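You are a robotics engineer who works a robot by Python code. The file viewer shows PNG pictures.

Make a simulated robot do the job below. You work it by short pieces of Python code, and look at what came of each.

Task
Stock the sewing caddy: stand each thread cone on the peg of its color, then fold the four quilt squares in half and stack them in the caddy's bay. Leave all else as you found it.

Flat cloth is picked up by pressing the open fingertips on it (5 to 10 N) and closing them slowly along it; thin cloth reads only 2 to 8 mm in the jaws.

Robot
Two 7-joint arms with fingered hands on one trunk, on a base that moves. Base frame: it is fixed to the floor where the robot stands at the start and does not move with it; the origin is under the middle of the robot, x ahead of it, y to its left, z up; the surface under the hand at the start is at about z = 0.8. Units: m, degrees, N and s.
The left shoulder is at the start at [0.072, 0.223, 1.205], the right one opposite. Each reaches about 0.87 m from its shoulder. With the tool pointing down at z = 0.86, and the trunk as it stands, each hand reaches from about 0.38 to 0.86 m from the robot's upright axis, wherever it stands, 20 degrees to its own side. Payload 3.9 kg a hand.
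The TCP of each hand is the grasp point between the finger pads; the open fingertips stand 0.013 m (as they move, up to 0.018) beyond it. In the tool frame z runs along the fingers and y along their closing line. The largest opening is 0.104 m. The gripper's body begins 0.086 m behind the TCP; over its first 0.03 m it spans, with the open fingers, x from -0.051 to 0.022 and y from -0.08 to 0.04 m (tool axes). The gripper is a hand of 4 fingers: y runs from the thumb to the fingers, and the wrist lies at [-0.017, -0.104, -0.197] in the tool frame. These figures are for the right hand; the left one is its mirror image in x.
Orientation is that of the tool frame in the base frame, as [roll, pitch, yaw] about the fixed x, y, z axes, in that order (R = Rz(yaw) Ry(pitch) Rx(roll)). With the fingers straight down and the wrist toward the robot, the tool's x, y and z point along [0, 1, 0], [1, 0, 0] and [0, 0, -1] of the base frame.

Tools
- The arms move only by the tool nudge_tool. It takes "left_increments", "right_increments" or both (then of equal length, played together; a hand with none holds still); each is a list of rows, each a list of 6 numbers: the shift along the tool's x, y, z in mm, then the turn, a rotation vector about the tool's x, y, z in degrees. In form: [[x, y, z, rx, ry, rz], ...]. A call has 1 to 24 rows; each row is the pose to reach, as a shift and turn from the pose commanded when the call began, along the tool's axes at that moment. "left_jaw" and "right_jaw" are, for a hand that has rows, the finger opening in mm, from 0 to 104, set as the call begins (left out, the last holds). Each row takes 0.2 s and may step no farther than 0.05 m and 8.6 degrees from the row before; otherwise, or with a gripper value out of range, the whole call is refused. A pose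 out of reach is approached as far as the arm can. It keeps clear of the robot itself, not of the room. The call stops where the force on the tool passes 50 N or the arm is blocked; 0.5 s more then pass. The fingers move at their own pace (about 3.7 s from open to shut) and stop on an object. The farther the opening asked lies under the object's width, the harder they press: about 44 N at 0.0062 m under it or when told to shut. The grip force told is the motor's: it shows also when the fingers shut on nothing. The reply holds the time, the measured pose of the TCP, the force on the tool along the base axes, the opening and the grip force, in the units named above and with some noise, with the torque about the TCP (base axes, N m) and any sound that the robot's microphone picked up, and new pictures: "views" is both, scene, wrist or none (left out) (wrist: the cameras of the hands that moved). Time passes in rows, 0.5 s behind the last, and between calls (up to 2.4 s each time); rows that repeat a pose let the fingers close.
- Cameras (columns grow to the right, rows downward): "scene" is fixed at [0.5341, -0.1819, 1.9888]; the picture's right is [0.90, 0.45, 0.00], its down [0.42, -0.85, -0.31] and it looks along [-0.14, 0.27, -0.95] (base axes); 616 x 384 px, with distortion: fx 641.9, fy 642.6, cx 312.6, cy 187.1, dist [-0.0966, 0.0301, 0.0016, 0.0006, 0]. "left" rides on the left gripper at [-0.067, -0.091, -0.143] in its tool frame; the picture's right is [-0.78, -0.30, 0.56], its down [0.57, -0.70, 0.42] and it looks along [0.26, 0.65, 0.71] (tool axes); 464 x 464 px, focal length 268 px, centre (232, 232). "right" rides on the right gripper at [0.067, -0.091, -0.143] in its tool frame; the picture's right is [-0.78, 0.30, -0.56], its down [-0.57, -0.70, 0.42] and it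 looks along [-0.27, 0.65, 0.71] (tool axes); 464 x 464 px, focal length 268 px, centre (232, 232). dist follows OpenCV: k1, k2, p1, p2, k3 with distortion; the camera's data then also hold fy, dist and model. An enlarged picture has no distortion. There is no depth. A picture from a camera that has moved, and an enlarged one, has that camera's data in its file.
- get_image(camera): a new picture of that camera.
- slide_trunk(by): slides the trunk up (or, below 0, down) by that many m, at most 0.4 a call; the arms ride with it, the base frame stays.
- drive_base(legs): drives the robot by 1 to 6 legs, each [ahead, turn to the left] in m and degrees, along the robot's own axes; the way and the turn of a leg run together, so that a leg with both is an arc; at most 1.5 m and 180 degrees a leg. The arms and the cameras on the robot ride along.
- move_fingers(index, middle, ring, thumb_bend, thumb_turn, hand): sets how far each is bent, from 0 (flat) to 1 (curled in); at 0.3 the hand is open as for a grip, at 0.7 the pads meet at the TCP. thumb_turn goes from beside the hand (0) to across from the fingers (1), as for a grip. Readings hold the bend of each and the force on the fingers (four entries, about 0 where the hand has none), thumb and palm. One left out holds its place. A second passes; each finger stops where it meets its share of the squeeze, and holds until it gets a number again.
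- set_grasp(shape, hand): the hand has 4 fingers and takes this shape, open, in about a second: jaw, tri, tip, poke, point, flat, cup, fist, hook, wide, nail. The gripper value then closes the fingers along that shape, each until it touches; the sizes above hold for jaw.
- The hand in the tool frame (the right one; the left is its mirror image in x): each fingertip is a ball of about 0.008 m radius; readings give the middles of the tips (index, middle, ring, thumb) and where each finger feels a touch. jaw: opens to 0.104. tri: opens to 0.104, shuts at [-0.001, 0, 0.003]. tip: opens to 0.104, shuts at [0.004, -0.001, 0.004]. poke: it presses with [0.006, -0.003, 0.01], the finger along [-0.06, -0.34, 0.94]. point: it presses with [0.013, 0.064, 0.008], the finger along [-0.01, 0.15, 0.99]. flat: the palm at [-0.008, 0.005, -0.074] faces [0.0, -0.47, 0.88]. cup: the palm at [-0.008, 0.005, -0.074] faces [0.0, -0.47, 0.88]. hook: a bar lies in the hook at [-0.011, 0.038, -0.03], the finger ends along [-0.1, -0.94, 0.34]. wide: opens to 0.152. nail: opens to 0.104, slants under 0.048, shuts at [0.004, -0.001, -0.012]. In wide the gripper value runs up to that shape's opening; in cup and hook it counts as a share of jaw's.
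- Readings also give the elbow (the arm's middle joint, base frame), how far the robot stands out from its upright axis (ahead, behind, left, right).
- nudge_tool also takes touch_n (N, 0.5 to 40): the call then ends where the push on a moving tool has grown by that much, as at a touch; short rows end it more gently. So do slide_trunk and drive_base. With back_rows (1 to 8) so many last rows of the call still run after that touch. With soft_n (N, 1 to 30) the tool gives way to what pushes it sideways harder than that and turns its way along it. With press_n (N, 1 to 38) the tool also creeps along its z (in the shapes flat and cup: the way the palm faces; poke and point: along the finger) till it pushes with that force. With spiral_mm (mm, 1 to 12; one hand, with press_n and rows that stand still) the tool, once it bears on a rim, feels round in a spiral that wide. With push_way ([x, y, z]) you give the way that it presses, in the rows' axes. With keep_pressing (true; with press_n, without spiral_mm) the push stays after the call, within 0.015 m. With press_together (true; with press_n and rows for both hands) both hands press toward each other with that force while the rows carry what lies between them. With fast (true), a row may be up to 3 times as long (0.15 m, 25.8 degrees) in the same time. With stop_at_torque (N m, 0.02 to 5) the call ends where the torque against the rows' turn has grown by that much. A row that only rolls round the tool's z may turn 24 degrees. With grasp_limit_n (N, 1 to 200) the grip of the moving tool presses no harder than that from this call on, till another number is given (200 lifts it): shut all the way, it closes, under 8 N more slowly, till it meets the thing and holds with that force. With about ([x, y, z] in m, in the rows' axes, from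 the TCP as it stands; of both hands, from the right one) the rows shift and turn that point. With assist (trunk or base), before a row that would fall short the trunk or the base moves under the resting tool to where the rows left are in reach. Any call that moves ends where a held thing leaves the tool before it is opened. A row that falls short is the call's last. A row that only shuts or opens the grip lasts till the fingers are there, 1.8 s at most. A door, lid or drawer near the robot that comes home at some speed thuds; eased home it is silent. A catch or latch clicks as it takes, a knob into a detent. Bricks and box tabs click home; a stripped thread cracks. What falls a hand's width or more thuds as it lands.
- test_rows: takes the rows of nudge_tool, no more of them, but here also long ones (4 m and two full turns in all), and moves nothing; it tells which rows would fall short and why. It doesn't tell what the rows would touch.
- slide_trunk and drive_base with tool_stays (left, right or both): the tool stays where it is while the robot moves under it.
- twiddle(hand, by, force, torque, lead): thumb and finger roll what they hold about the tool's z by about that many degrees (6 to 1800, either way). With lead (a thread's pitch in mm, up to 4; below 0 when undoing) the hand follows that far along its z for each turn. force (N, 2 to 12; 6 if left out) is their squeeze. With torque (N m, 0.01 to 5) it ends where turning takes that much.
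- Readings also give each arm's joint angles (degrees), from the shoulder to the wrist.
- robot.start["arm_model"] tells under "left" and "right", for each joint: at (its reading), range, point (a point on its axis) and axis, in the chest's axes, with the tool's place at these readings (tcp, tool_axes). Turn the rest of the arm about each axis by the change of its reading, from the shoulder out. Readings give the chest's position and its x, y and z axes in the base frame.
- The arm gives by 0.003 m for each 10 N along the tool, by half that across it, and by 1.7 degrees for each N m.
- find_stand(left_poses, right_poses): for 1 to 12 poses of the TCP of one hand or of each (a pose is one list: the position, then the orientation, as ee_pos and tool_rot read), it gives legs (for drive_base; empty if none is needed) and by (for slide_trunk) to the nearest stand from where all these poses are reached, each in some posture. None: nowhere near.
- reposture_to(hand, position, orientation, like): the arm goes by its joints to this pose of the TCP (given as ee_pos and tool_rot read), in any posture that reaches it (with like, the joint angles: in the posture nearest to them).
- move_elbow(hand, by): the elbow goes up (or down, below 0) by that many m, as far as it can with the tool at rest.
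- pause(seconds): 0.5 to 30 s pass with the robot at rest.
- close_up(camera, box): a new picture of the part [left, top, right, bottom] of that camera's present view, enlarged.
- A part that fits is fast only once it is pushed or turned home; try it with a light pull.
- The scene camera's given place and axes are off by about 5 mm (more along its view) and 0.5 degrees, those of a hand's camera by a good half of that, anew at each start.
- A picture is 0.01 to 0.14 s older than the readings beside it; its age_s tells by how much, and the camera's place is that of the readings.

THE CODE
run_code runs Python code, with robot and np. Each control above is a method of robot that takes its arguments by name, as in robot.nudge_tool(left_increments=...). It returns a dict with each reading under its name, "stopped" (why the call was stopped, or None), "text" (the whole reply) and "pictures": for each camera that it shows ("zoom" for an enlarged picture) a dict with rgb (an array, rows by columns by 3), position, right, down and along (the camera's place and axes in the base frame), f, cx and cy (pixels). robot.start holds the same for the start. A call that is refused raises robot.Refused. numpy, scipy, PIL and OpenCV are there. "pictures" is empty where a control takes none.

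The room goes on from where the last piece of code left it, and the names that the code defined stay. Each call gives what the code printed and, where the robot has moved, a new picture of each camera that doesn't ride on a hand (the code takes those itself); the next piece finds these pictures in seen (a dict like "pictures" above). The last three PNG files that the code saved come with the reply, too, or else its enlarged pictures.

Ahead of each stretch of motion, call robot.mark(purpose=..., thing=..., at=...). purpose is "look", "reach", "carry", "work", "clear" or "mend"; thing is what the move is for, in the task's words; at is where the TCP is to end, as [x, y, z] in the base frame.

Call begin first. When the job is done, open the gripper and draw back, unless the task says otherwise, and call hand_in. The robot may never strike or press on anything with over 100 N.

Request:
begin()

```text
The code runs in /workdir/runs/start0.
time: 0.0
left_ee_pos: [0.4324, 0.2635, 1.0003]
left_tool_rot: [179.9, -0.2, 89.6]
left_contact_force: [0.0, 0.0, 0.0]
left_wrist_torque: [0.0, 0.0, 0.0]
left_finger_gap: 0.1036
left_finger_force: 0.2
left_shape: jaw
left_bend: [0.3, 0.3, 0.3, 0.3, 0.98]
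left_finger forces: [0.1, 0.0, 0.1, 0.0, 0.1, 0.0]
left_fingertips: [[-0.0117, 0.0587, 0.0029], [0.0113, 0.0601, 0.0035], [0.0351, 0.0597, 0.0003], [0.0002, -0.0607, 0.0006]]
left_joint angles: [6.7, -5.5, 1.8, 143.4, -5.2, -112.2, -5.2]
left_elbow: [0.133, 0.195, 0.922]
right_ee_pos: [0.5865, -0.1505, 0.9303]
right_tool_rot: [-179.8, 0.1, 89.8]
right_contact_force: [0.0, 0.0, 0.0]
right_wrist_torque: [0.0, 0.0, 0.0]
right_finger_gap: 0.1036
right_finger_force: 0.1
right_shape: jaw
right_bend: [0.3, 0.3, 0.3, 0.3, 0.98]
right_finger forces: [0.1, 0.0, 0.0, 0.0, 0.0, 0.0]
right_fingertips: [[0.0124, 0.0593, 0.0035], [-0.0112, 0.06, 0.0047], [-0.0343, 0.0588, 0.0008], [0.0003, -0.0587, 0.0009]]
right_joint angles: [27.7, 39.0, -35.0, 114.7, 21.6, -84.7, 50.3]
right_elbow: [0.229, -0.378, 1.013]
trunk travel left (down, up): [-0.658, 0.282]
robot x, y, heading: [-0.0011, -0.0023, -0.1]
stands out: [0.66, 0.24, 0.32, 0.46]
chest position: [0.0004, -0.0001, 1.2049]
chest axes: [[1.0, 0.0, -0.0001], [0.0, 1.0, 0.0], [0.0001, 0.0, 1.0]]
at 0 s; pictures: scene
```

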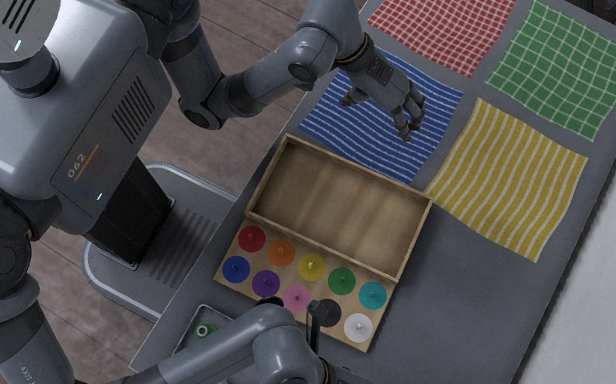

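```python
from PIL import Image
import json
print(robot.start.keys())
print(robot.start['arm_model'])
for c in ['scene','left','right']:
    r=robot.get_image(camera=c)
    p=r['pictures'][c]
    print(c,{k:v for k,v in p.items() if k!='rgb'})
    im=Image.fromarray(p['rgb']); im=im.resize((im.width*2,im.height*2),Image.LANCZOS); im.save(c+'.png')
    globals()['p0_'+c]=p
print(r['text'])
```

```text
dict_keys(['stopped', 'text', 'time', 'left_ee_pos', 'left_tool_rot', 'left_contact_force', 'left_wrist_torque', 'left_finger_gap', 'left_finger_force', 'left_shape', 'left_bend', 'left_finger forces', 'left_fingertips', 'left_joint angles', 'left_elbow', 'right_ee_pos', 'right_tool_rot', 'right_contact_force', 'right_wrist_torque', 'right_finger_gap', 'right_finger_force', 'right_shape', 'right_bend', 'right_finger forces', 'right_fingertips', 'right_joint angles', 'right_elbow', 'trunk travel left (down, up)', 'robot x, y, heading', 'stands out', 'chest position', 'chest axes', 'pictures', 'arm_model'])
{'left': {'at': [6.72, -5.52, 1.84, 143.35, -5.22, -112.24, -5.23], 'range': [[-66.0, 170.0], [-23.0, 147.0], [-147.0, 147.0], [2.0, 144.0], [-164.0, 164.0], [-115.0, 115.0], [-172.0, 172.0]], 'point': [[0.0698, 0.1536, 0.0001], [0.0722, 0.223, 0.0002], [0.0816, 0.2145, -0.0856], [0.1331, 0.1946, -0.2826], [0.214, 0.2012, -0.204], [0.3274, 0.2804, -0.0081], [0.3607, 0.2803, -0.0519]], 'axis': [[0.0, -0.9553, -0.2955], [0.9931, -0.0346, 0.1119], [-0.108, 0.0981, 0.9893], [-0.0133, -0.9952, 0.0973], [-0.5067, -0.0772, -0.8587], [0.0652, -0.9966, 0.0511], [-0.604, 0.0014, 0.797]], 'slides': [False, False, False, False, False, False, False], 'tcp': [0.4323, 0.2636, -0.2044], 'tool_axes': [[0.0074, 1.0, 0.0039], [1.0, -0.0074, 0.0027], [0.0027, 0.0039, -1.0]]}, 'right': {'at':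 [27.71, 38.96, -35.04, 114.66, 21.62, -84.65, 50.25], 'range': [[-66.0, 170.0], [-23.0, 147.0], [-147.0, 147.0], [2.0, 144.0], [-164.0, 164.0], [-115.0, 115.0], [-172.0, 172.0]], 'point': [[0.0698, -0.1535, 0.0001], [0.0794, -0.2223, 0.0023], [0.1168, -0.2741, -0.0563], [0.2288, -0.3782, -0.1923], [0.3128, -0.304, -0.1769], [0.4822, -0.1665, -0.0776], [0.5152, -0.1667, -0.1216]], 'axis': [[0.0, -0.9553, 0.2955], [-0.8853, -0.1374, -0.4443], [0.4319, -0.5973, -0.6758], [0.367, -0.5681, 0.7366], [0.5686, 0.7637, 0.3057], [0.6125, -0.6411, 0.4625], [0.5998, -0.0042, -0.8001]], 'slides': [False, False, False, False, False, False, False], 'tcp': [0.5863, -0.1505, -0.2744], 'tool_axes': [[0.0043, 1.0, -0.0021], [1.0, -0.0043, -0.0025], [-0.0025, -0.002, -1.0]]}}
scene {'position': array([ 0.5341, -0.1819,  1.9888]), 'right': array([0.8951, 0.4458, 0.    ]), 'down': array([ 0.4245, -0.8524, -0.3052]), 'along': array([-0.136 ,  0.2732, -0.9523]), 'f': 641.9, 'cx': 312.6, 'cy': 187.1, 'fy': 642.6, 'dist': array([-0.0966,  0.0301,  0.0016,  0.0006,  0.    ]), 'model': 'radial', 'age_s': 0.034}
left {'position': array([0.3414, 0.1978, 1.1424]), 'right': array([-0.2991, -0.7718, -0.5612]), 'down': array([-0.6963,  0.5786, -0.4248]), 'along': array([ 0.6525,  0.2636, -0.7104]), 'f': 267.9, 'cx': 232.0, 'cy': 232.0, 'age_s': 0.025}
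right {'position': array([ 0.4967, -0.0829,  1.0736]), 'right': array([ 0.2947, -0.7756,  0.5582]), 'down': array([-0.7038, -0.5713, -0.4222]), 'along': array([ 0.6463, -0.2684, -0.7143]), 'f': 267.9, 'cx': 232.0, 'cy': 232.0, 'age_s': 0.034}
taken
at 0 s; pictures: scene.png, left.png, right.png
```

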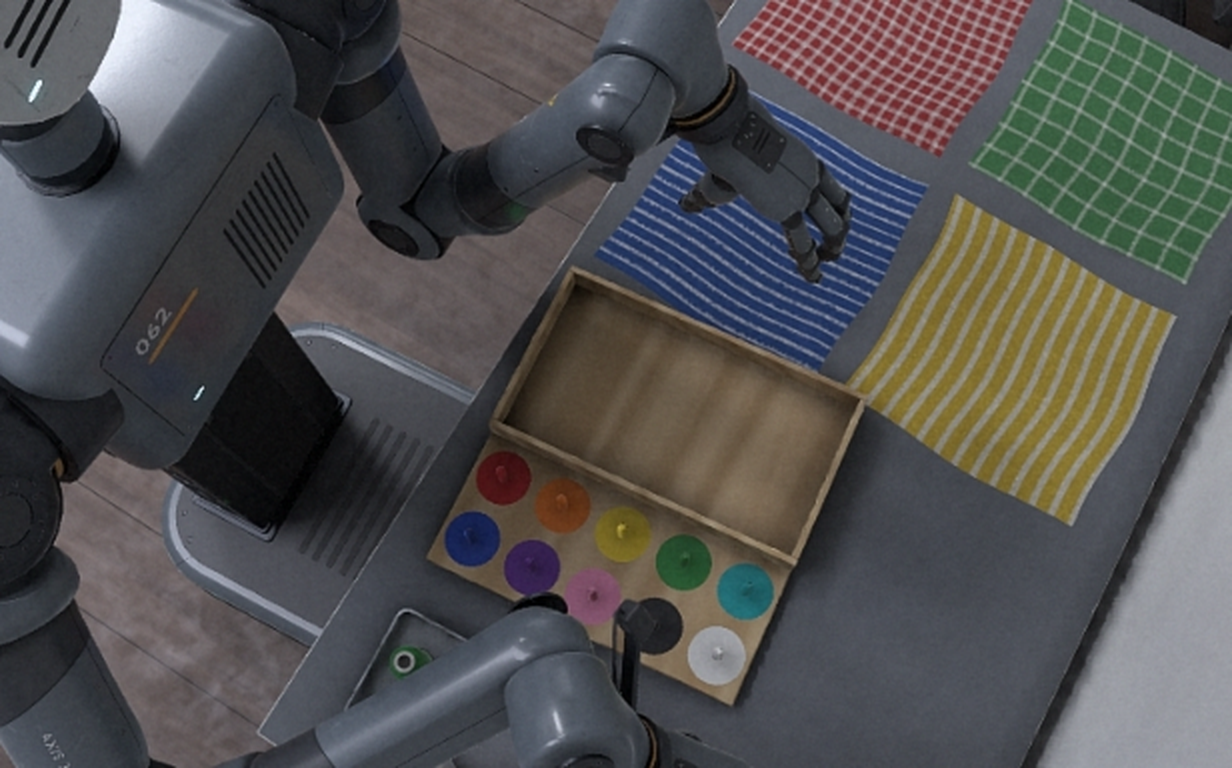

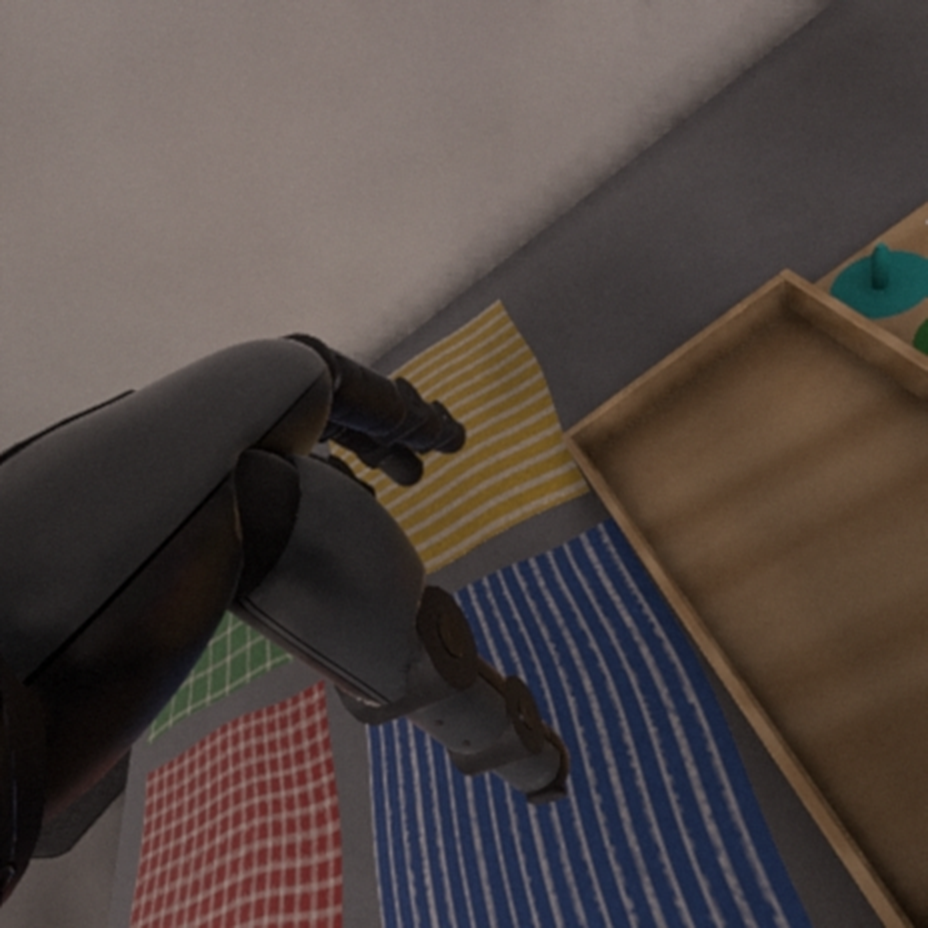

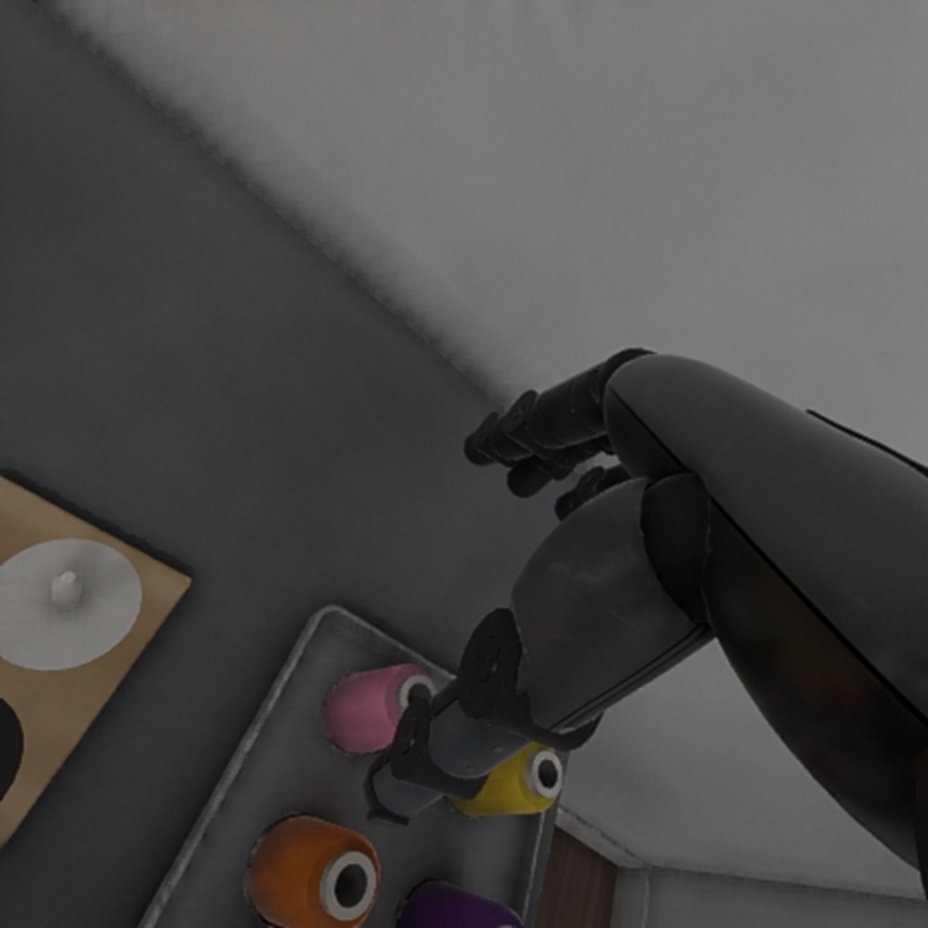

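```python
import cv2
from scipy.spatial.transform import Rotation as Rot
def ray(p,u,v):
    if 'dist' in p and p.get('dist') is not None and np.any(p['dist']):
        K=np.array([[p['f'],0,p['cx']],[0,p.get('fy',p['f']),p['cy']],[0,0,1]])
        x,y=cv2.undistortPoints(np.array([[[u,v]]],float),K,np.array(p['dist'],float))[0,0]
    else:
        x,y=(u-p['cx'])/p['f'],(v-p['cy'])/p.get('fy',p['f'])
    d=np.array(p['right'])*x+np.array(p['down'])*y+np.array(p['along'])
    return np.array(p['position'],float),d/np.linalg.norm(d)
def onz(p,u,v,z):
    o,d=ray(p,u,v); return o+d*(z-o[2])/d[2]
def proj(p,X):
    X=np.atleast_2d(X)-np.array(p['position'])
    c=np.stack([X@p['right'],X@p['down'],X@p['along']],1)
    x,y=c[:,0]/c[:,2],c[:,1]/c[:,2]
    if p.get('dist') is not None:
        k1,k2,p1,p2,k3=p['dist']; r2=x*x+y*y; s=1+k1*r2+k2*r2**2+k3*r2**3
        x,y=x*s+2*p1*x*y+p2*(r2+2*x*x), y*s+p1*(r2+2*y*y)+2*p2*x*y
    return np.stack([x*p['f']+p['cx'],y*p.get('fy',p['f'])+p['cy']],1)
def tri(obs):
    A=np.zeros((3,3));b=np.zeros(3)
    for p,u,v in obs:
        o,d=ray(p,u,v);M=np.eye(3)-np.outer(d,d);A+=M;b+=M@o
    X=np.linalg.solve(A,b)
    return X,[np.linalg.norm(np.cross(X-ray(*o)[0],ray(*o)[1])) for o in obs]
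def zoom(cam,box,name=None):
    r=robot.close_up(camera=cam,box=box);p=r['pictures']['zoom']
    if name: Image.fromarray(p['rgb']).save(name)
    return p
z1=zoom('scene',[205,200,405,360],'z1.png')
z2=zoom('scene',[130,270,330,384],'z2.png')
z3=zoom('scene',[230,120,450,300],'z3.png')
for z in (z1,z2,z3): print(z['rgb'].shape,{k:v for k,v in z.items() if k!='rgb'})
```

```text
(385, 616, 3) {'position': array([ 0.5341, -0.1819,  1.9888]), 'right': array([0.8951, 0.4458, 0.    ]), 'down': array([ 0.4245, -0.8524, -0.3052]), 'along': array([-0.136 ,  0.2732, -0.9523]), 'f': 1532.5, 'cx': 326.4, 'cy': -30.8, 'age_s': 0.034}
(385, 616, 3) {'position': array([ 0.5341, -0.1819,  1.9888]), 'right': array([0.8951, 0.4458, 0.    ]), 'down': array([ 0.4245, -0.8524, -0.3052]), 'along': array([-0.136 ,  0.2732, -0.9523]), 'f': 1947.3, 'cx': 562.9, 'cy': -236.0, 'age_s': 0.034}
(385, 616, 3) {'position': array([ 0.5341, -0.1819,  1.9888]), 'right': array([0.8951, 0.4458, 0.    ]), 'down': array([ 0.4245, -0.8524, -0.3052]), 'along': array([-0.136 ,  0.2732, -0.9523]), 'f': 1366.3, 'cx': 249.1, 'cy': 143.5, 'age_s': 0.034}
at 0 s; pictures: z1.png, z2.png, z3.png
```

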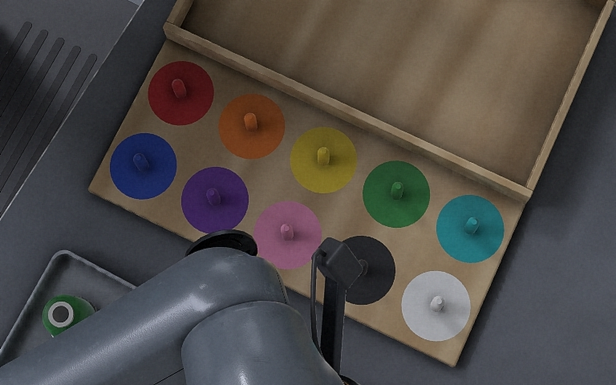

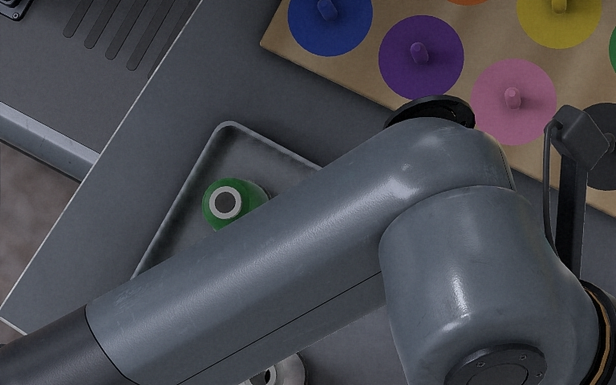

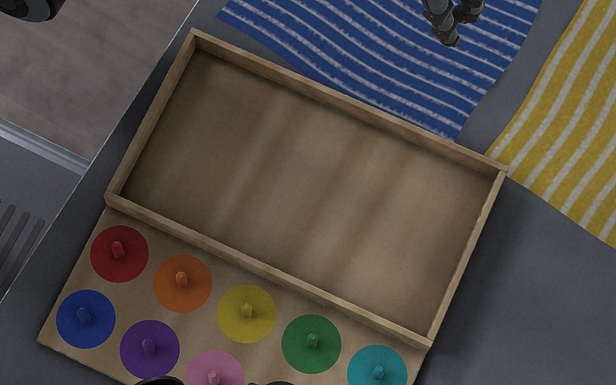

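```python
zr1=zoom('right',[0,230,130,360],'zr1.png')
zl1=zoom('left',[364,90,464,190],'zl1.png')
zs1=zoom('scene',[310,270,410,360],'zs1.png')
for z in (zr1,zl1,zs1): print(z['rgb'].shape,z['f'],z['cx'],z['cy'])
```

```text
(464, 464, 3) 956.4 828.1 7.1
(464, 464, 3) 1243.3 -612.5 658.9
(385, 616, 3) 2713.3 106.0 -350.5
at 0 s; pictures: zr1.png, zl1.png, zs1.png
```

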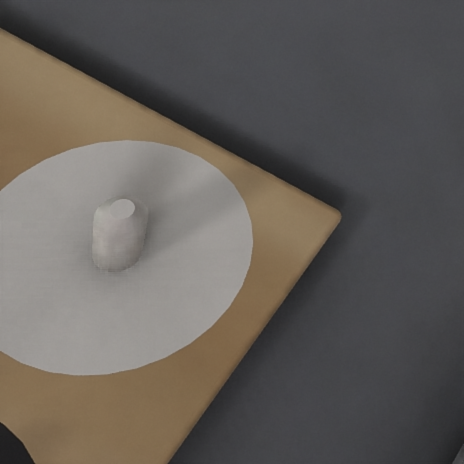

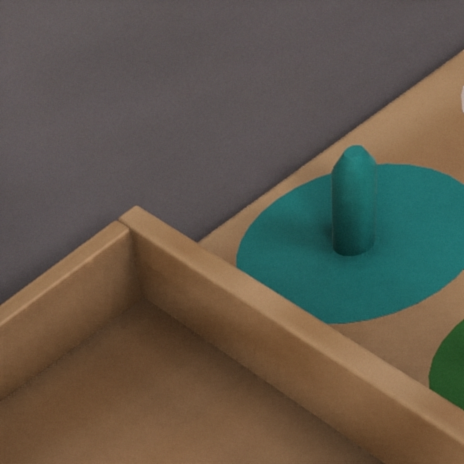

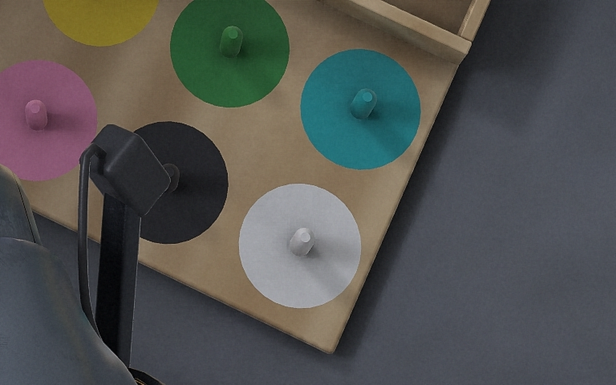

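```python
np.set_printoptions(precision=4,suppress=True)
print('white tip',tri([(zr1,122,208),(zs1,305,236)]))
print('white base',tri([(zr1,116,253),(zs1,299.5,245.5)]))
print('corner',tri([(zr1,343,215),(zs1,333,353)]))
print('teal tip',tri([(zl1,356,149),(zs1,367,96)]))
print('teal base',tri([(zl1,354,243),(zs1,360.5,109)]))
print('bay corner',tri([(zl1,136,206),(zs1,471,44)]))
S=p0_scene;L=p0_left;R_=p0_right
print('bay far left corner',tri([(L,564/2,433/2),(S,865/2,400/2)]))
print('yellow corner',tri([(L,499/2,300/2),(S,1073/2,524/2)]))
print('red corner',tri([(L,325/2,681/2),(S,940/2,156/2)]))
```

```text
white tip (array([ 0.5592, -0.0411,  0.803 ]), [np.float64(0.0008187080470511565), np.float64(0.0008187080470510948)])
white base (array([ 0.5597, -0.0404,  0.7562]), [np.float64(0.0009081856453879924), np.float64(0.0009081856453879647)])
corner (array([ 0.5906, -0.0798,  0.7794]), [np.float64(0.0029983482574044884), np.float64(0.002998348257404382)])
teal tip (array([0.5578, 0.0199, 0.8424]), [np.float64(0.001144157503242637), np.float64(0.0011441575032426821)])
teal base (array([0.5585, 0.0199, 0.8068]), [np.float64(0.0013372011992776082), np.float64(0.00133720119927757)])
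bay corner (array([0.587 , 0.0589, 0.8405]), [np.float64(0.0003577056034569272), np.float64(0.0003577056034566701)])
bay far left corner (array([0.5832, 0.228 , 0.8403]), [np.float64(0.0028961186469853785), np.float64(0.002896118646985474)])
yellow corner (array([0.8112, 0.2168, 0.7992]), [np.float64(0.0011753962590156169), np.float64(0.001175396259015542)])
red corner (array([0.5498, 0.5195, 0.8003]), [np.float64(0.0020225192906406474), np.float64(0.0020225192906408954)])
at 0 s; pictures: none, as the robot has not moved
```

```python
def ortho(p,z,x0,x1,y0,y1,res=0.001,grid=0.05):
    # picture: up = +x, left = +y
    xs=np.arange(x1,x0,-res);ys=np.arange(y1,y0,-res)
    X,Y=np.meshgrid(xs,ys,indexing='ij')
    uv=proj(p,np.stack([X.ravel(),Y.ravel(),np.full(X.size,z)],1)).reshape(X.shape+(2,)).astype(np.float32)
    im=cv2.remap(np.ascontiguousarray(p['rgb']),uv[...,0],uv[...,1],cv2.INTER_CUBIC)
    if grid:
        for gx in np.arange(np.ceil(x0/grid)*grid,x1,grid):
            r=int(round((x1-gx)/res)); cv2.line(im,(0,r),(8,r),(255,255,0),1); cv2.putText(im,'%.2f'%gx,(10,r+4),0,0.4,(255,255,0),1)
            for gy in np.arange(np.ceil(y0/grid)*grid,y1,grid):
                c=int(round((y1-gy)/res)); cv2.circle(im,(c,r),1,(255,255,0),-1)
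        for gy in np.arange(np.ceil(y0/grid)*grid,y1,grid):
            c=int(round((y1-gy)/res)); cv2.putText(im,'%.2f'%gy,(c-15,12),0,0.35,(255,255,0),1)
    return im
Image.fromarray(ortho(S,0.8,0.2,1.0,-0.4,0.9)).save('o.png')
zr2=zoom('right',[110,284,290,464],'zr2.png')
zs2=zoom('scene',[165,295,265,384],'zs2.png')
```

```text
at 0 s; pictures: o.png, zr2.png, zs2.png
```

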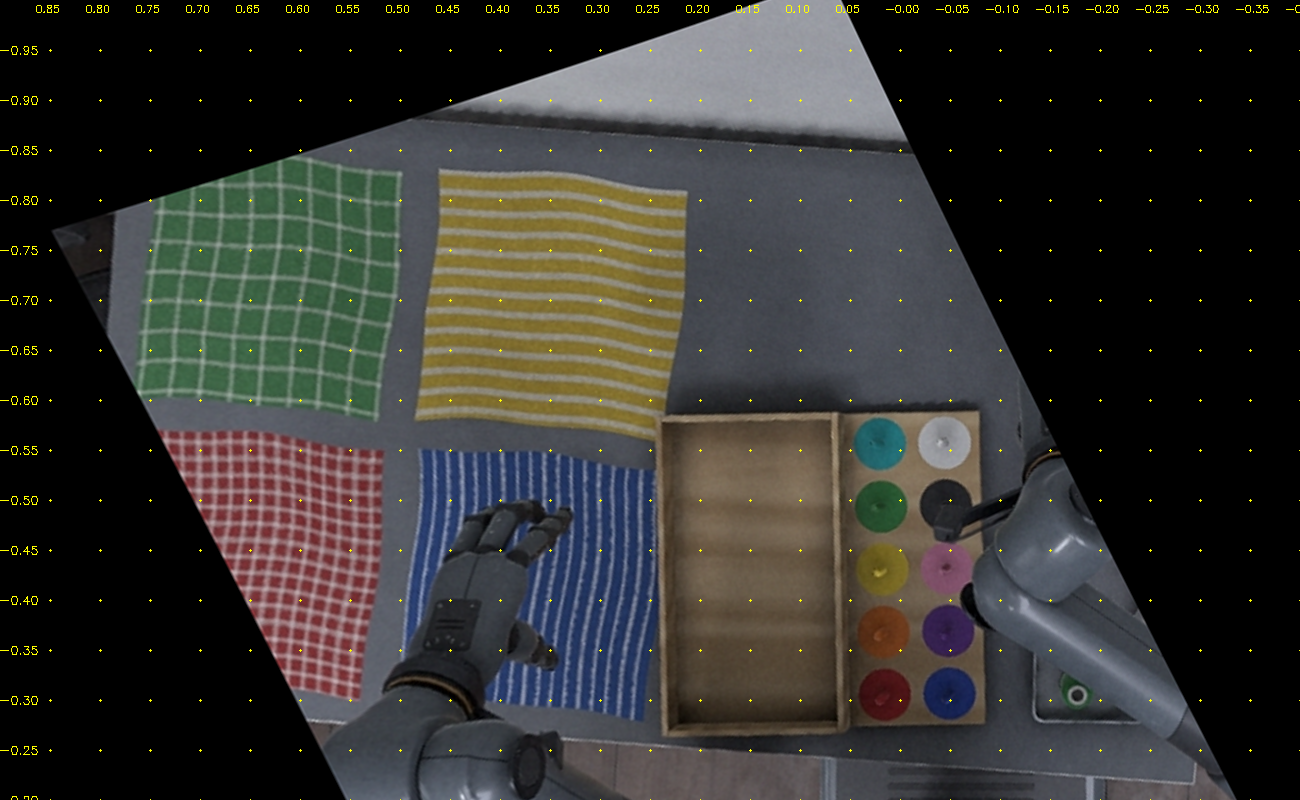

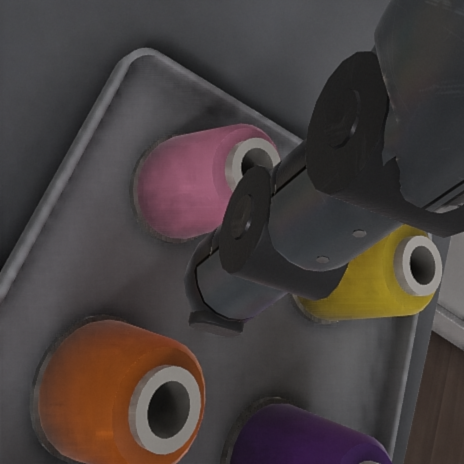

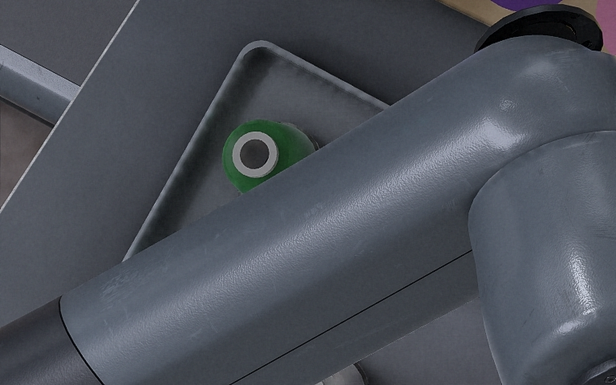

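```python
def zoom2(cam,box,name=None,s=2,gain=1.0):
    p=zoom(cam,box)
    if name:
        im=Image.fromarray(np.clip(p['rgb']*gain,0,255).astype(np.uint8)); im.resize((im.width*s,im.height*s),Image.LANCZOS).save(name)
    return p
zo=zoom2('right',[115,384,195,464],'zo.png',gain=1.6)
zp=zoom2('right',[150,315,230,395],'zp.png',gain=1.6)
zy=zoom2('right',[210,350,290,430],'zy.png',gain=1.6)
print(zs2['f'],zo['f'])
```

```text
2713.3 1554.1
at 0 s; pictures: zo.png, zp.png, zy.png
```

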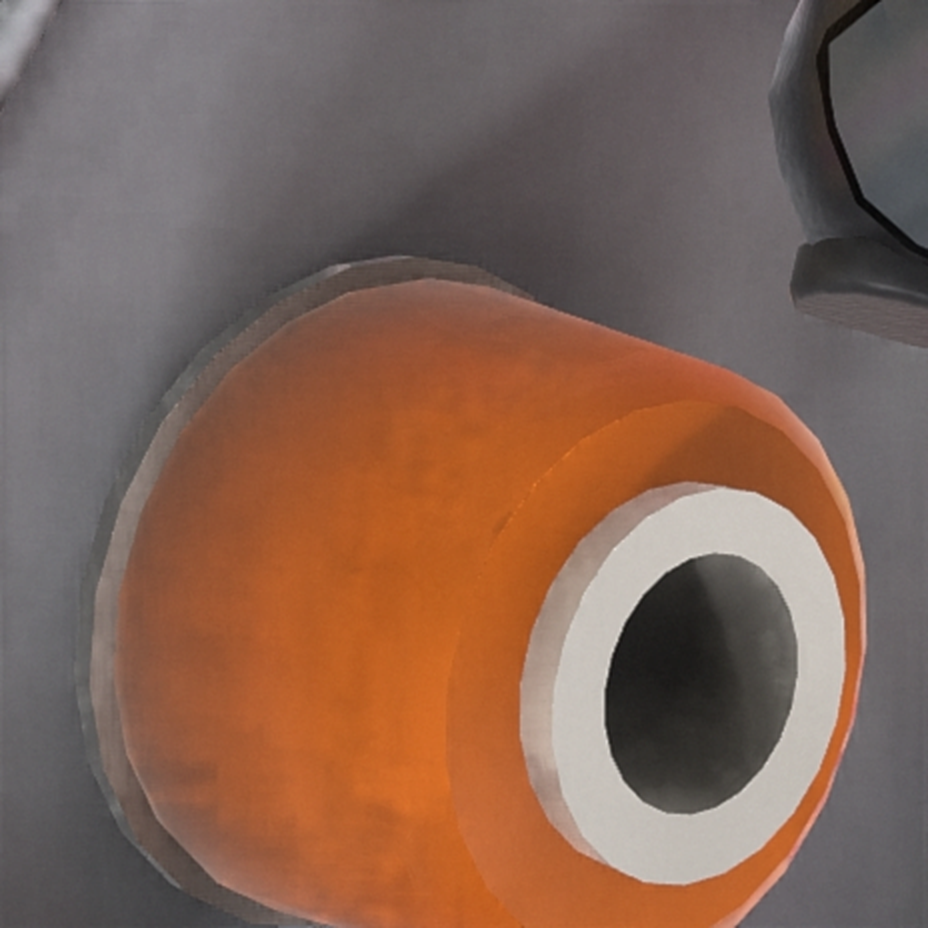

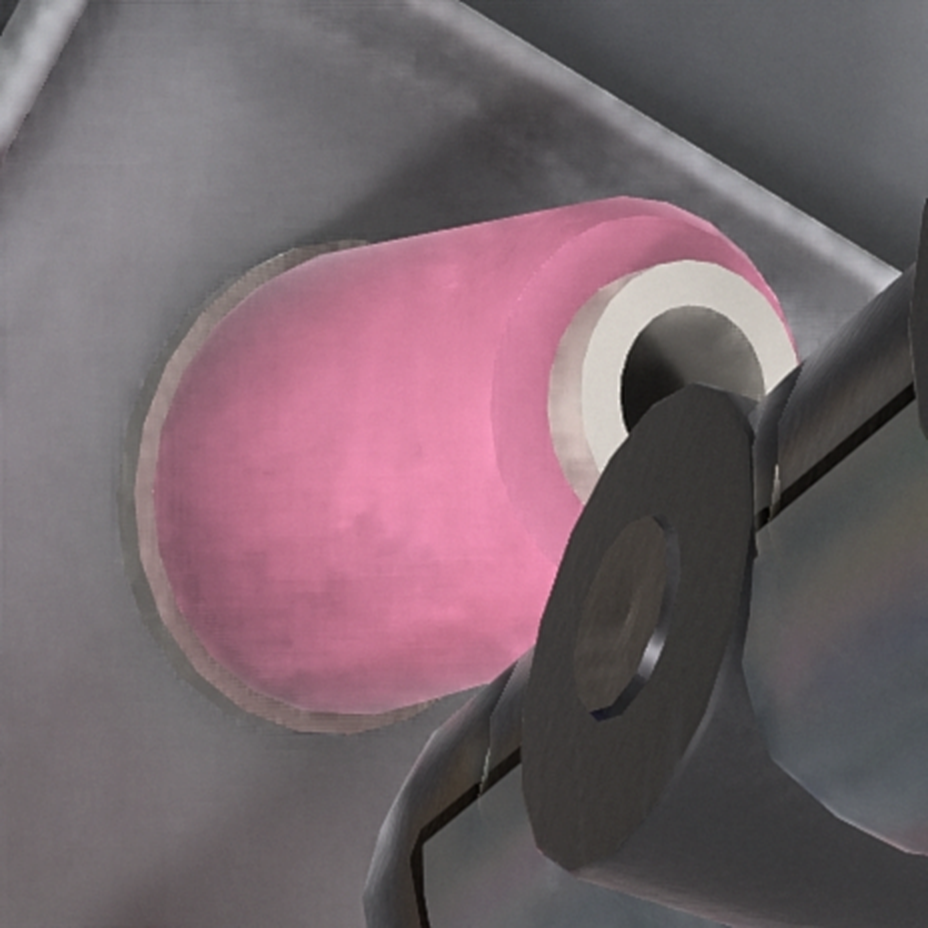

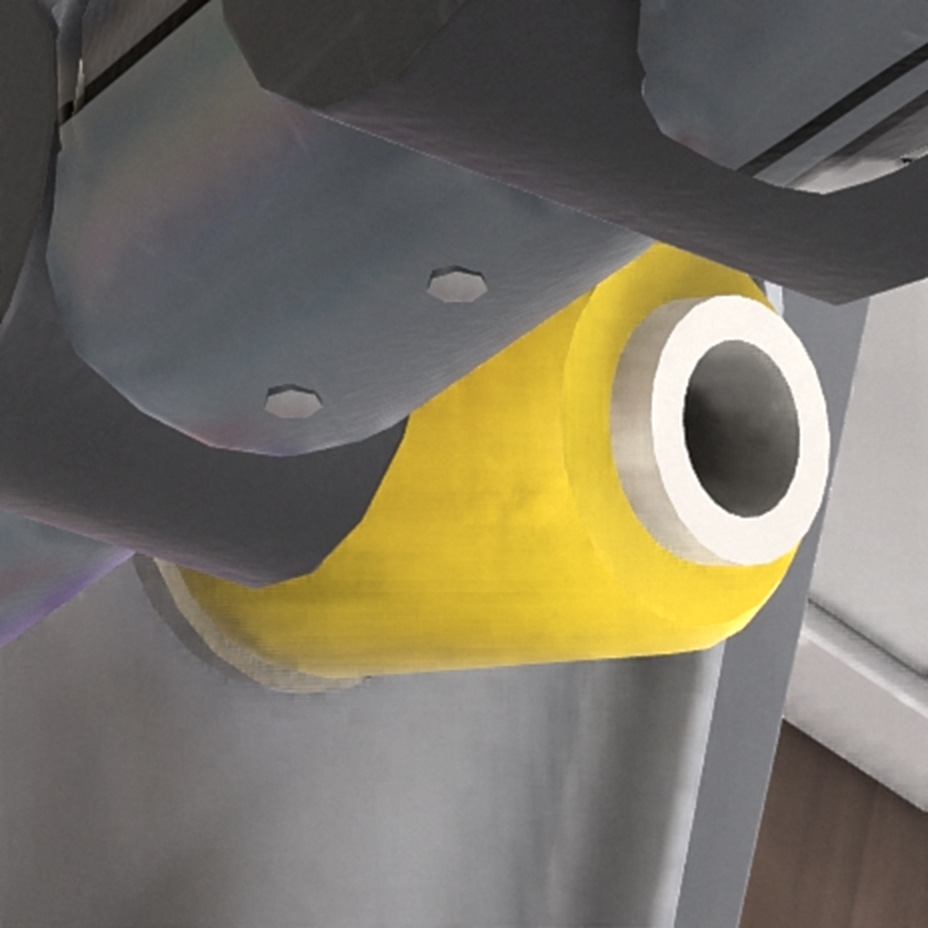

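```python
from scipy.optimize import least_squares
def circ(p,pts,z,s=1):
    P=np.array([onz(p,u/s,v/s,z)[:2] for u,v in pts])
    A=np.c_[2*P,np.ones(len(P))];b=(P**2).sum(1);c=np.linalg.lstsq(A,b,rcond=None)[0]
    r=np.sqrt(c[2]+c[0]**2+c[1]**2)
    return c[:2],round(r,4),round(np.std(np.linalg.norm(P-c[:2],axis=1)),5)
ob=[(490,272),(405,256),(335,268),(250,318),(185,392),(125,490),(97,600),(92,700),(125,820),(185,890),(270,922)]
ot=[(700,487),(845,660),(670,884),(552,720),(610,550),(800,540),(790,810),(590,845)]
oh=[(715,553),(797,660),(685,814),(605,700)]
pb=[(360,240),(305,247),(235,290),(170,375),(137,470),(150,590),(205,672),(280,725),(340,733),(410,716)]
pt=[(690,260),(582,400),(620,292),(770,305),(797,362),(598,468)]
yt=[(730,295),(650,415),(750,566),(829,445),(680,320),(800,340),(690,535),(805,535)]
print('orange base',circ(zo,ob,0.806,2));print('pink base',circ(zp,pb,0.806,2))
for z in (0.85,0.86,0.865,0.87,0.88):
    print(z,circ(zo,ot,z,2),circ(zo,oh,z,2)[1],circ(zp,pt,z,2),circ(zy,yt,z,2))
print('green',circ(zs2,[(255,132),(278,155),(255,178),(232,155)],0.865),circ(zs2,[(255,140),(270,155),(255,170),(241,155)],0.865))
discs={'red':(180.5,93),'orange':(251.5,126.5),'yellow':(323,160),'green':(396,194),'teal':(470,229),'blue':(143,166),'purple':(214.5,200),'pink':(287,235),'black':(361,270),'white':(436,306)}
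peg={k:onz(z1,*v,0.81) for k,v in discs.items()}
for k in peg: print(k,peg[k])
print('white disc by right',circ(zr1,[(127,140),(252,240),(85,375),(0,357),(0,190),(210,163),(200,330)],0.81))
print('white disc by scene',circ(zs1,[(300,184),(361,246),(300,308),(239,246)],0.81))
```

```text
orange base (array([ 0.5019, -0.1828]), np.float64(0.0191), np.float64(0.00012))
pink base (array([ 0.5659, -0.184 ]), np.float64(0.0189), np.float64(0.00019))
0.85 (array([ 0.5026, -0.1892]), np.float64(0.0096), np.float64(0.00024)) 0.0064 (array([ 0.5711, -0.1902]), np.float64(0.0096), np.float64(3e-05)) (array([ 0.57  , -0.2677]), np.float64(0.0097), np.float64(3e-05))
0.86 (array([ 0.5023, -0.1845]), np.float64(0.0092), np.float64(0.00023)) 0.0061 (array([ 0.5678, -0.1854]), np.float64(0.0092), np.float64(3e-05)) (array([ 0.5667, -0.2594]), np.float64(0.0093), np.float64(3e-05))
0.865 (array([ 0.5022, -0.1821]), np.float64(0.009), np.float64(0.00023)) 0.0059 (array([ 0.5661, -0.183 ]), np.float64(0.0089), np.float64(3e-05)) (array([ 0.5651, -0.2553]), np.float64(0.0091), np.float64(3e-05))
0.87 (array([ 0.502 , -0.1797]), np.float64(0.0087), np.float64(0.00022)) 0.0058 (array([ 0.5644, -0.1806]), np.float64(0.0087), np.float64(3e-05)) (array([ 0.5634, -0.2512]), np.float64(0.0089), np.float64(3e-05))
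0.88 (array([ 0.5018, -0.1749]), np.float64(0.0083), np.float64(0.00021)) 0.0055 (array([ 0.5611, -0.1758]), np.float64(0.0083), np.float64(3e-05)) (array([ 0.5602, -0.2429]), np.float64(0.0084), np.float64(3e-05))
green (array([ 0.3191, -0.1777]), np.float64(0.0092), np.float64(9e-05)) (array([ 0.3193, -0.1777]), np.float64(0.0059), np.float64(4e-05))
red [0.3086 0.0134 0.81  ]
orange [0.3709 0.0145 0.81  ]
yellow [0.4328 0.0158 0.81  ]
green [0.495  0.0172 0.81  ]
teal [0.5574 0.0182 0.81  ]
blue [ 0.3099 -0.0507  0.81  ]
purple [ 0.3718 -0.0493  0.81  ]
pink [ 0.434  -0.0483  0.81  ]
black [ 0.4963 -0.0469  0.81  ]
white [ 0.5587 -0.0457  0.81  ]
white disc by right (array([ 0.5492, -0.0479]), np.float64(0.026), np.float64(0.0004))
white disc by scene (array([ 0.5587, -0.0457]), np.float64(0.026), np.float64(3e-05))
at 0 s; pictures: none, as the robot has not moved
```

```python
from scipy.spatial.transform import Slerp
last=dict(robot.start)
def Rm(rpy): return Rot.from_euler('xyz',rpy,degrees=True)
def down(yaw=0,lean=0,side=0):
    # yaw: heading of the tool's y axis (thumb->fingers) in the base frame; lean>0: fingers point forward
    return Rot.from_euler('z',yaw,degrees=True)*Rot.from_euler('y',-lean,degrees=True)*Rot.from_euler('x',side,degrees=True)*Rm([180,0,90])
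def rpy(R): return R.as_euler('xyz',degrees=True).tolist()
def pose(h,r=None):
    r=r or last
    return np.array(r[h+'_ee_pos'],float),Rm(r[h+'_tool_rot'])
def torows(h,PP,RR):
    p0,R0=pose(h)
    return [list(map(float,np.r_[R0.inv().apply(p-p0)*1000,(R0.inv()*R).as_rotvec(degrees=True)])) for p,R in zip(PP,RR)]
def test(h,wps):
    rows=torows(h,[np.array(w[0],float) for w in wps],[w[1] for w in wps])
    return robot.test_rows(**{h+'_increments':rows})
for yaw in (0,30,45,60,90):
    r=test('right',[((0.566,-0.183,0.848),down(yaw)),((0.565,-0.256,0.848),down(yaw)),((0.56,0.016,0.856),down(yaw)),((0.43,-0.05,0.92),down(yaw)),((0.31,-0.25,0.848),down(yaw)),((0.31,-0.18,0.848),down(yaw)),((0.31,-0.18,0.92),down(yaw)),((0.30,-0.05,0.92),down(yaw)),((0.30,-0.05,0.856),down(yaw)),((0.30,0.015,0.92),down(yaw)),((0.30,0.015,0.856),down(yaw))])
    print(yaw,r['text'])
print(r.keys())
```

```text
0 right hand would fall short: row 5, 6, 7, 8, 9, 10, 11 (row 5: the arm would meet the robot's body; short by 0.124 m and 0.0 degrees; the last pose is in reach with the trunk moved by -0.05 m; with assist the robot looks for a place from which the rows are in reach)
right fingertips at the last pose, as now bent (base frame): [[0.359, 0.027, 0.853], [0.36, 0.004, 0.852], [0.359, -0.02, 0.856], [0.24, 0.015, 0.855]]
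30 right hand would fall short: row 5, 6, 7, 8, 9, 10, 11 (row 5: the arm would meet the robot's body; short by 0.14 m and 0.0 degrees; another posture of the arm reaches the last pose; with assist the robot looks for a place from which the rows are in reach)
right fingertips at the last pose, as now bent (base frame): [[0.345, 0.055, 0.853], [0.358, 0.036, 0.852], [0.369, 0.014, 0.856], [0.248, -0.015, 0.855]]
45 right hand would fall short: row 7, 8, 9, 10, 11 (row 7: joint 3, 4 at its end (1 is at the shoulder); short by 0.068 m and 0.0 degrees; another posture of the arm reaches the last pose; with assist the robot looks for a place from which the rows are in reach)
right fingertips at the last pose, as now bent (base frame): [[0.333, 0.065, 0.853], [0.35, 0.05, 0.852], [0.367, 0.032, 0.856], [0.258, -0.027, 0.855]]
60 right hand would fall short: row 5, 6, 7, 8, 9, 10, 11 (row 5: the arm would meet the robot's body; short by 0.055 m and 0.0 degrees; another posture of the arm reaches the last pose; with assist the robot looks for a place from which the rows are in reach)
right fingertips at the last pose, as now bent (base frame): [[0.319, 0.072, 0.853], [0.34, 0.062, 0.852], [0.36, 0.049, 0.856], [0.27, -0.037, 0.855]]
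90 every row is in reach
right fingertips at the last pose, as now bent (base frame): [[0.288, 0.074, 0.853], [0.311, 0.075, 0.852], [0.335, 0.074, 0.856], [0.3, -0.045, 0.855]]
dict_keys(['stopped', 'text', 'every row is in reach', 'right fingertips at the last pose, as now bent (base frame)', 'pictures'])
at 0 s; pictures: scene
```

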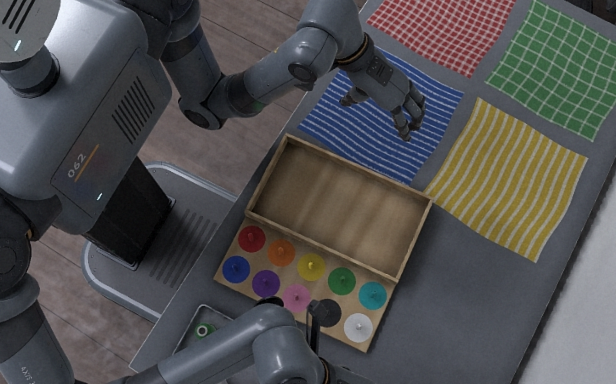

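```python
def dense(p0,R0,wps,blend=0.03):
    P=[np.array(p0,float)]+[np.array(w[0],float) for w in wps]; RR=[R0]+[w[1] for w in wps]
    n=len(P); sl=Slerp(np.arange(n),Rot.concatenate(RR))
    Ls=[max(np.linalg.norm(P[i+1]-P[i]),1e-6) for i in range(n-1)]
    def lin(t):
        i=min(int(t),n-2); return P[i]+(P[i+1]-P[i])*(t-i)
    ts=np.linspace(0,n-1,200*(n-1)+1); out=np.array([lin(t) for t in ts])
    for i in range(1,n-1):
        b=wps[i-1][2] if len(wps[i-1])>2 else blend
        if b<=0: continue
        a=min(0.5,b/Ls[i-1]); c=min(0.5,b/Ls[i]); A,B,C=lin(i-a),P[i],lin(i+c)
        m=(ts>=i-a)&(ts<=i+c); u=np.where(ts[m]<i,0.5*(ts[m]-(i-a))/a,0.5+0.5*(ts[m]-i)/c)[:,None]
        out[m]=(1-u)**2*A+2*u*(1-u)*B+u**2*C
    return out,sl(ts)
def timing(ds,acc0=0.5,acc1=0.35,N=None):
    # ds: cumulative cost in units of full-speed rows; eased start and end
    T=ds[-1]
    for n in ([N] if N else range(1,200)):
        k=np.arange(n); w=np.minimum(1,np.minimum((k+1)*acc0,(n-k)*acc1))
        if N or w.sum()>=T: break
    return np.cumsum(w)/w.sum()*T
def plan(h,wps,v=0.042,w=7.8,blend=0.03,N=None,acc0=0.5,acc1=0.35):
    p0,R0=pose(h); P,RR=dense(p0,R0,wps,blend)
    d=np.maximum(np.linalg.norm(np.diff(P,axis=0),axis=1)/v,np.degrees((RR[:-1].inv()*RR[1:]).magnitude())/w)+1e-9
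    ds=np.r_[0,np.cumsum(d)]; s=timing(ds,acc0,acc1,N)
    idx=np.clip(np.searchsorted(ds,s-1e-9),0,len(P)-1); idx[-1]=len(P)-1
    return P[idx],[RR[int(i)] for i in idx]
def show(r,hs=('right',)):
    print('t',r.get('time'),'stopped',r['stopped'])
    for h in hs:
        print(h,np.array(r[h+'_ee_pos']),r[h+'_tool_rot'],'F',r[h+'_contact_force'],'gap',r[h+'_finger_gap'],'grip',r[h+'_finger_force'],'ff',r[h+'_finger forces'],'q',r[h+'_joint angles'])
def upd(r):
    global last
    last={**last,**r}; return r
def go(h,wps,jaw=None,views=None,hold=0,v=0.042,w=7.8,blend=0.03,quiet=False,acc0=0.5,acc1=0.35,**kw):
    P,RR=plan(h,wps,v,w,blend,None,acc0,acc1); rows=torows(h,P,RR); rows+= [rows[-1]]*hold
    a={h+'_increments':rows,**kw}
    if jaw is not None: a[h+'_jaw']=float(jaw)
    if views: a['views']=views
    r=upd(robot.nudge_tool(**a))
    if not quiet: show(r,(h,))
    return r
def save(p,name,s=2,gain=1.0):
    im=Image.fromarray(np.clip(p['rgb']*gain,0,255).astype(np.uint8)); im.resize((im.width*s,im.height*s),Image.LANCZOS).save(name)
D90=down(90)
robot.mark(purpose='reach',thing='pink thread cone',at=[0.566,-0.183,0.848])
r=upd(robot.set_grasp(shape='tri',hand='right')); print(r['text'])
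r=go('right',[((0.566,-0.183,0.90),D90)],jaw=48,views='wrist')
print(r['text'])
pA=r['pictures']['right']; rA=r; save(pA,'w.png',gain=1.4)
```

```text
time: 0.9
left_ee_pos: [0.4324, 0.2635, 1.0004]
left_tool_rot: [179.9, -0.2, 89.6]
left_contact_force: [0.0, -0.1, 0.0]
left_wrist_torque: [0.0, 0.0, 0.0]
left_finger_gap: 0.1036
left_finger_force: 0.0
left_shape: jaw
left_bend: [0.3, 0.3, 0.3, 0.3, 0.98]
left_finger forces: [0.1, 0.1, 0.0, 0.0, 0.1, 0.1]
left_fingertips: [[-0.0117, 0.0587, 0.0029], [0.0113, 0.0601, 0.0035], [0.0351, 0.0597, 0.0003], [0.0002, -0.0607, 0.0006]]
left_joint angles: [6.7, -5.5, 1.8, 143.4, -5.2, -112.2, -5.2]
left_elbow: [0.133, 0.195, 0.922]
right_ee_pos: [0.5865, -0.1505, 0.9303]
right_tool_rot: [-179.8, 0.1, 89.8]
right_contact_force: [0.1, 0.0, 0.0]
right_wrist_torque: [0.0, 0.01, 0.0]
right_finger_gap: 0.104
right_finger_force: 0.0
right_shape: tri
right_bend: [0.3, 0.3, 0.93, 0.3, 0.98]
right_finger forces: [0.1, 0.0, 0.1, 0.0, 0.0, 0.1]
right_fingertips: [[0.0124, 0.0593, 0.0035], [-0.0112, 0.06, 0.0047], [-0.0305, -0.0067, -0.0509], [0.0003, -0.0587, 0.0009]]
right_joint angles: [27.7, 39.0, -35.0, 114.7, 21.6, -84.7, 50.3]
right_elbow: [0.229, -0.3779, 1.0119]
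trunk travel left (down, up): [-0.658, 0.282]
robot x, y, heading: [-0.0011, -0.0023, -0.1]
stands out: [0.66, 0.24, 0.32, 0.46]
chest position: [0.0003, -0.0001, 1.2049]
chest axes: [[1.0, 0.0, -0.0001], [0.0, 1.0, 0.0], [0.0001, 0.0, 1.0]]
t 4.1 stopped None
right [ 0.5658 -0.1826  0.9002] [179.8, 0.0, 179.9] F [-0.1, -0.1, 0.0] gap 0.0466 grip 0.0 ff [0.0, 0.0, 0.1, 0.0, 0.1, 0.1] q [36.1, 48.9, -28.9, 94.6, 90.8, -81.0, -55.4]
time: 4.1
left_ee_pos: [0.4327, 0.2636, 1.0001]
left_tool_rot: [179.9, -0.2, 89.6]
left_contact_force: [-0.1, 0.0, 0.0]
left_wrist_torque: [0.0, -0.02, 0.0]
left_finger_gap: 0.1036
left_finger_force: 0.1
left_shape: jaw
left_bend: [0.3, 0.3, 0.3, 0.3, 0.98]
left_finger forces: [0.1, 0.0, 0.0, 0.0, 0.1, 0.1]
left_fingertips: [[-0.0117, 0.0587, 0.0029], [0.0113, 0.0601, 0.0035], [0.0351, 0.0597, 0.0003], [0.0002, -0.0607, 0.0006]]
left_joint angles: [6.7, -5.5, 1.8, 143.3, -5.2, -112.2, -5.2]
left_elbow: [0.133, 0.195, 0.922]
right_ee_pos: [0.5658, -0.1826, 0.9002]
right_tool_rot: [179.8, 0.0, 179.9]
right_contact_force: [-0.1, -0.1, 0.0]
right_wrist_torque: [0.01, -0.02, -0.01]
right_finger_gap: 0.0466
right_finger_force: 0.0
right_shape: tri
right_bend: [0.52, 0.52, 0.95, 0.52, 1.0]
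right_finger forces: [0.0, 0.0, 0.1, 0.0, 0.1, 0.1]
right_fingertips: [[0.0105, 0.0314, 0.0048], [-0.0113, 0.032, 0.0042], [-0.0299, -0.0081, -0.0541], [0.0002, -0.0329, 0.0036]]
right_joint angles: [36.1, 48.9, -28.9, 94.6, 90.8, -81.0, -55.4]
right_elbow: [0.2529, -0.4111, 1.069]
right joints allow a turn about the tool's z of: [150.0, -130.0]
trunk travel left (down, up): [-0.658, 0.282]
robot x, y, heading: [-0.0011, -0.0023, -0.1]
stands out: [0.63, 0.24, 0.32, 0.49]
chest position: [0.0006, -0.0, 1.2048]
chest axes: [[1.0, 0.0, -0.0003], [0.0, 1.0, 0.0], [0.0003, 0.0, 1.0]]
at 4 s; pictures: scene, w.png
```

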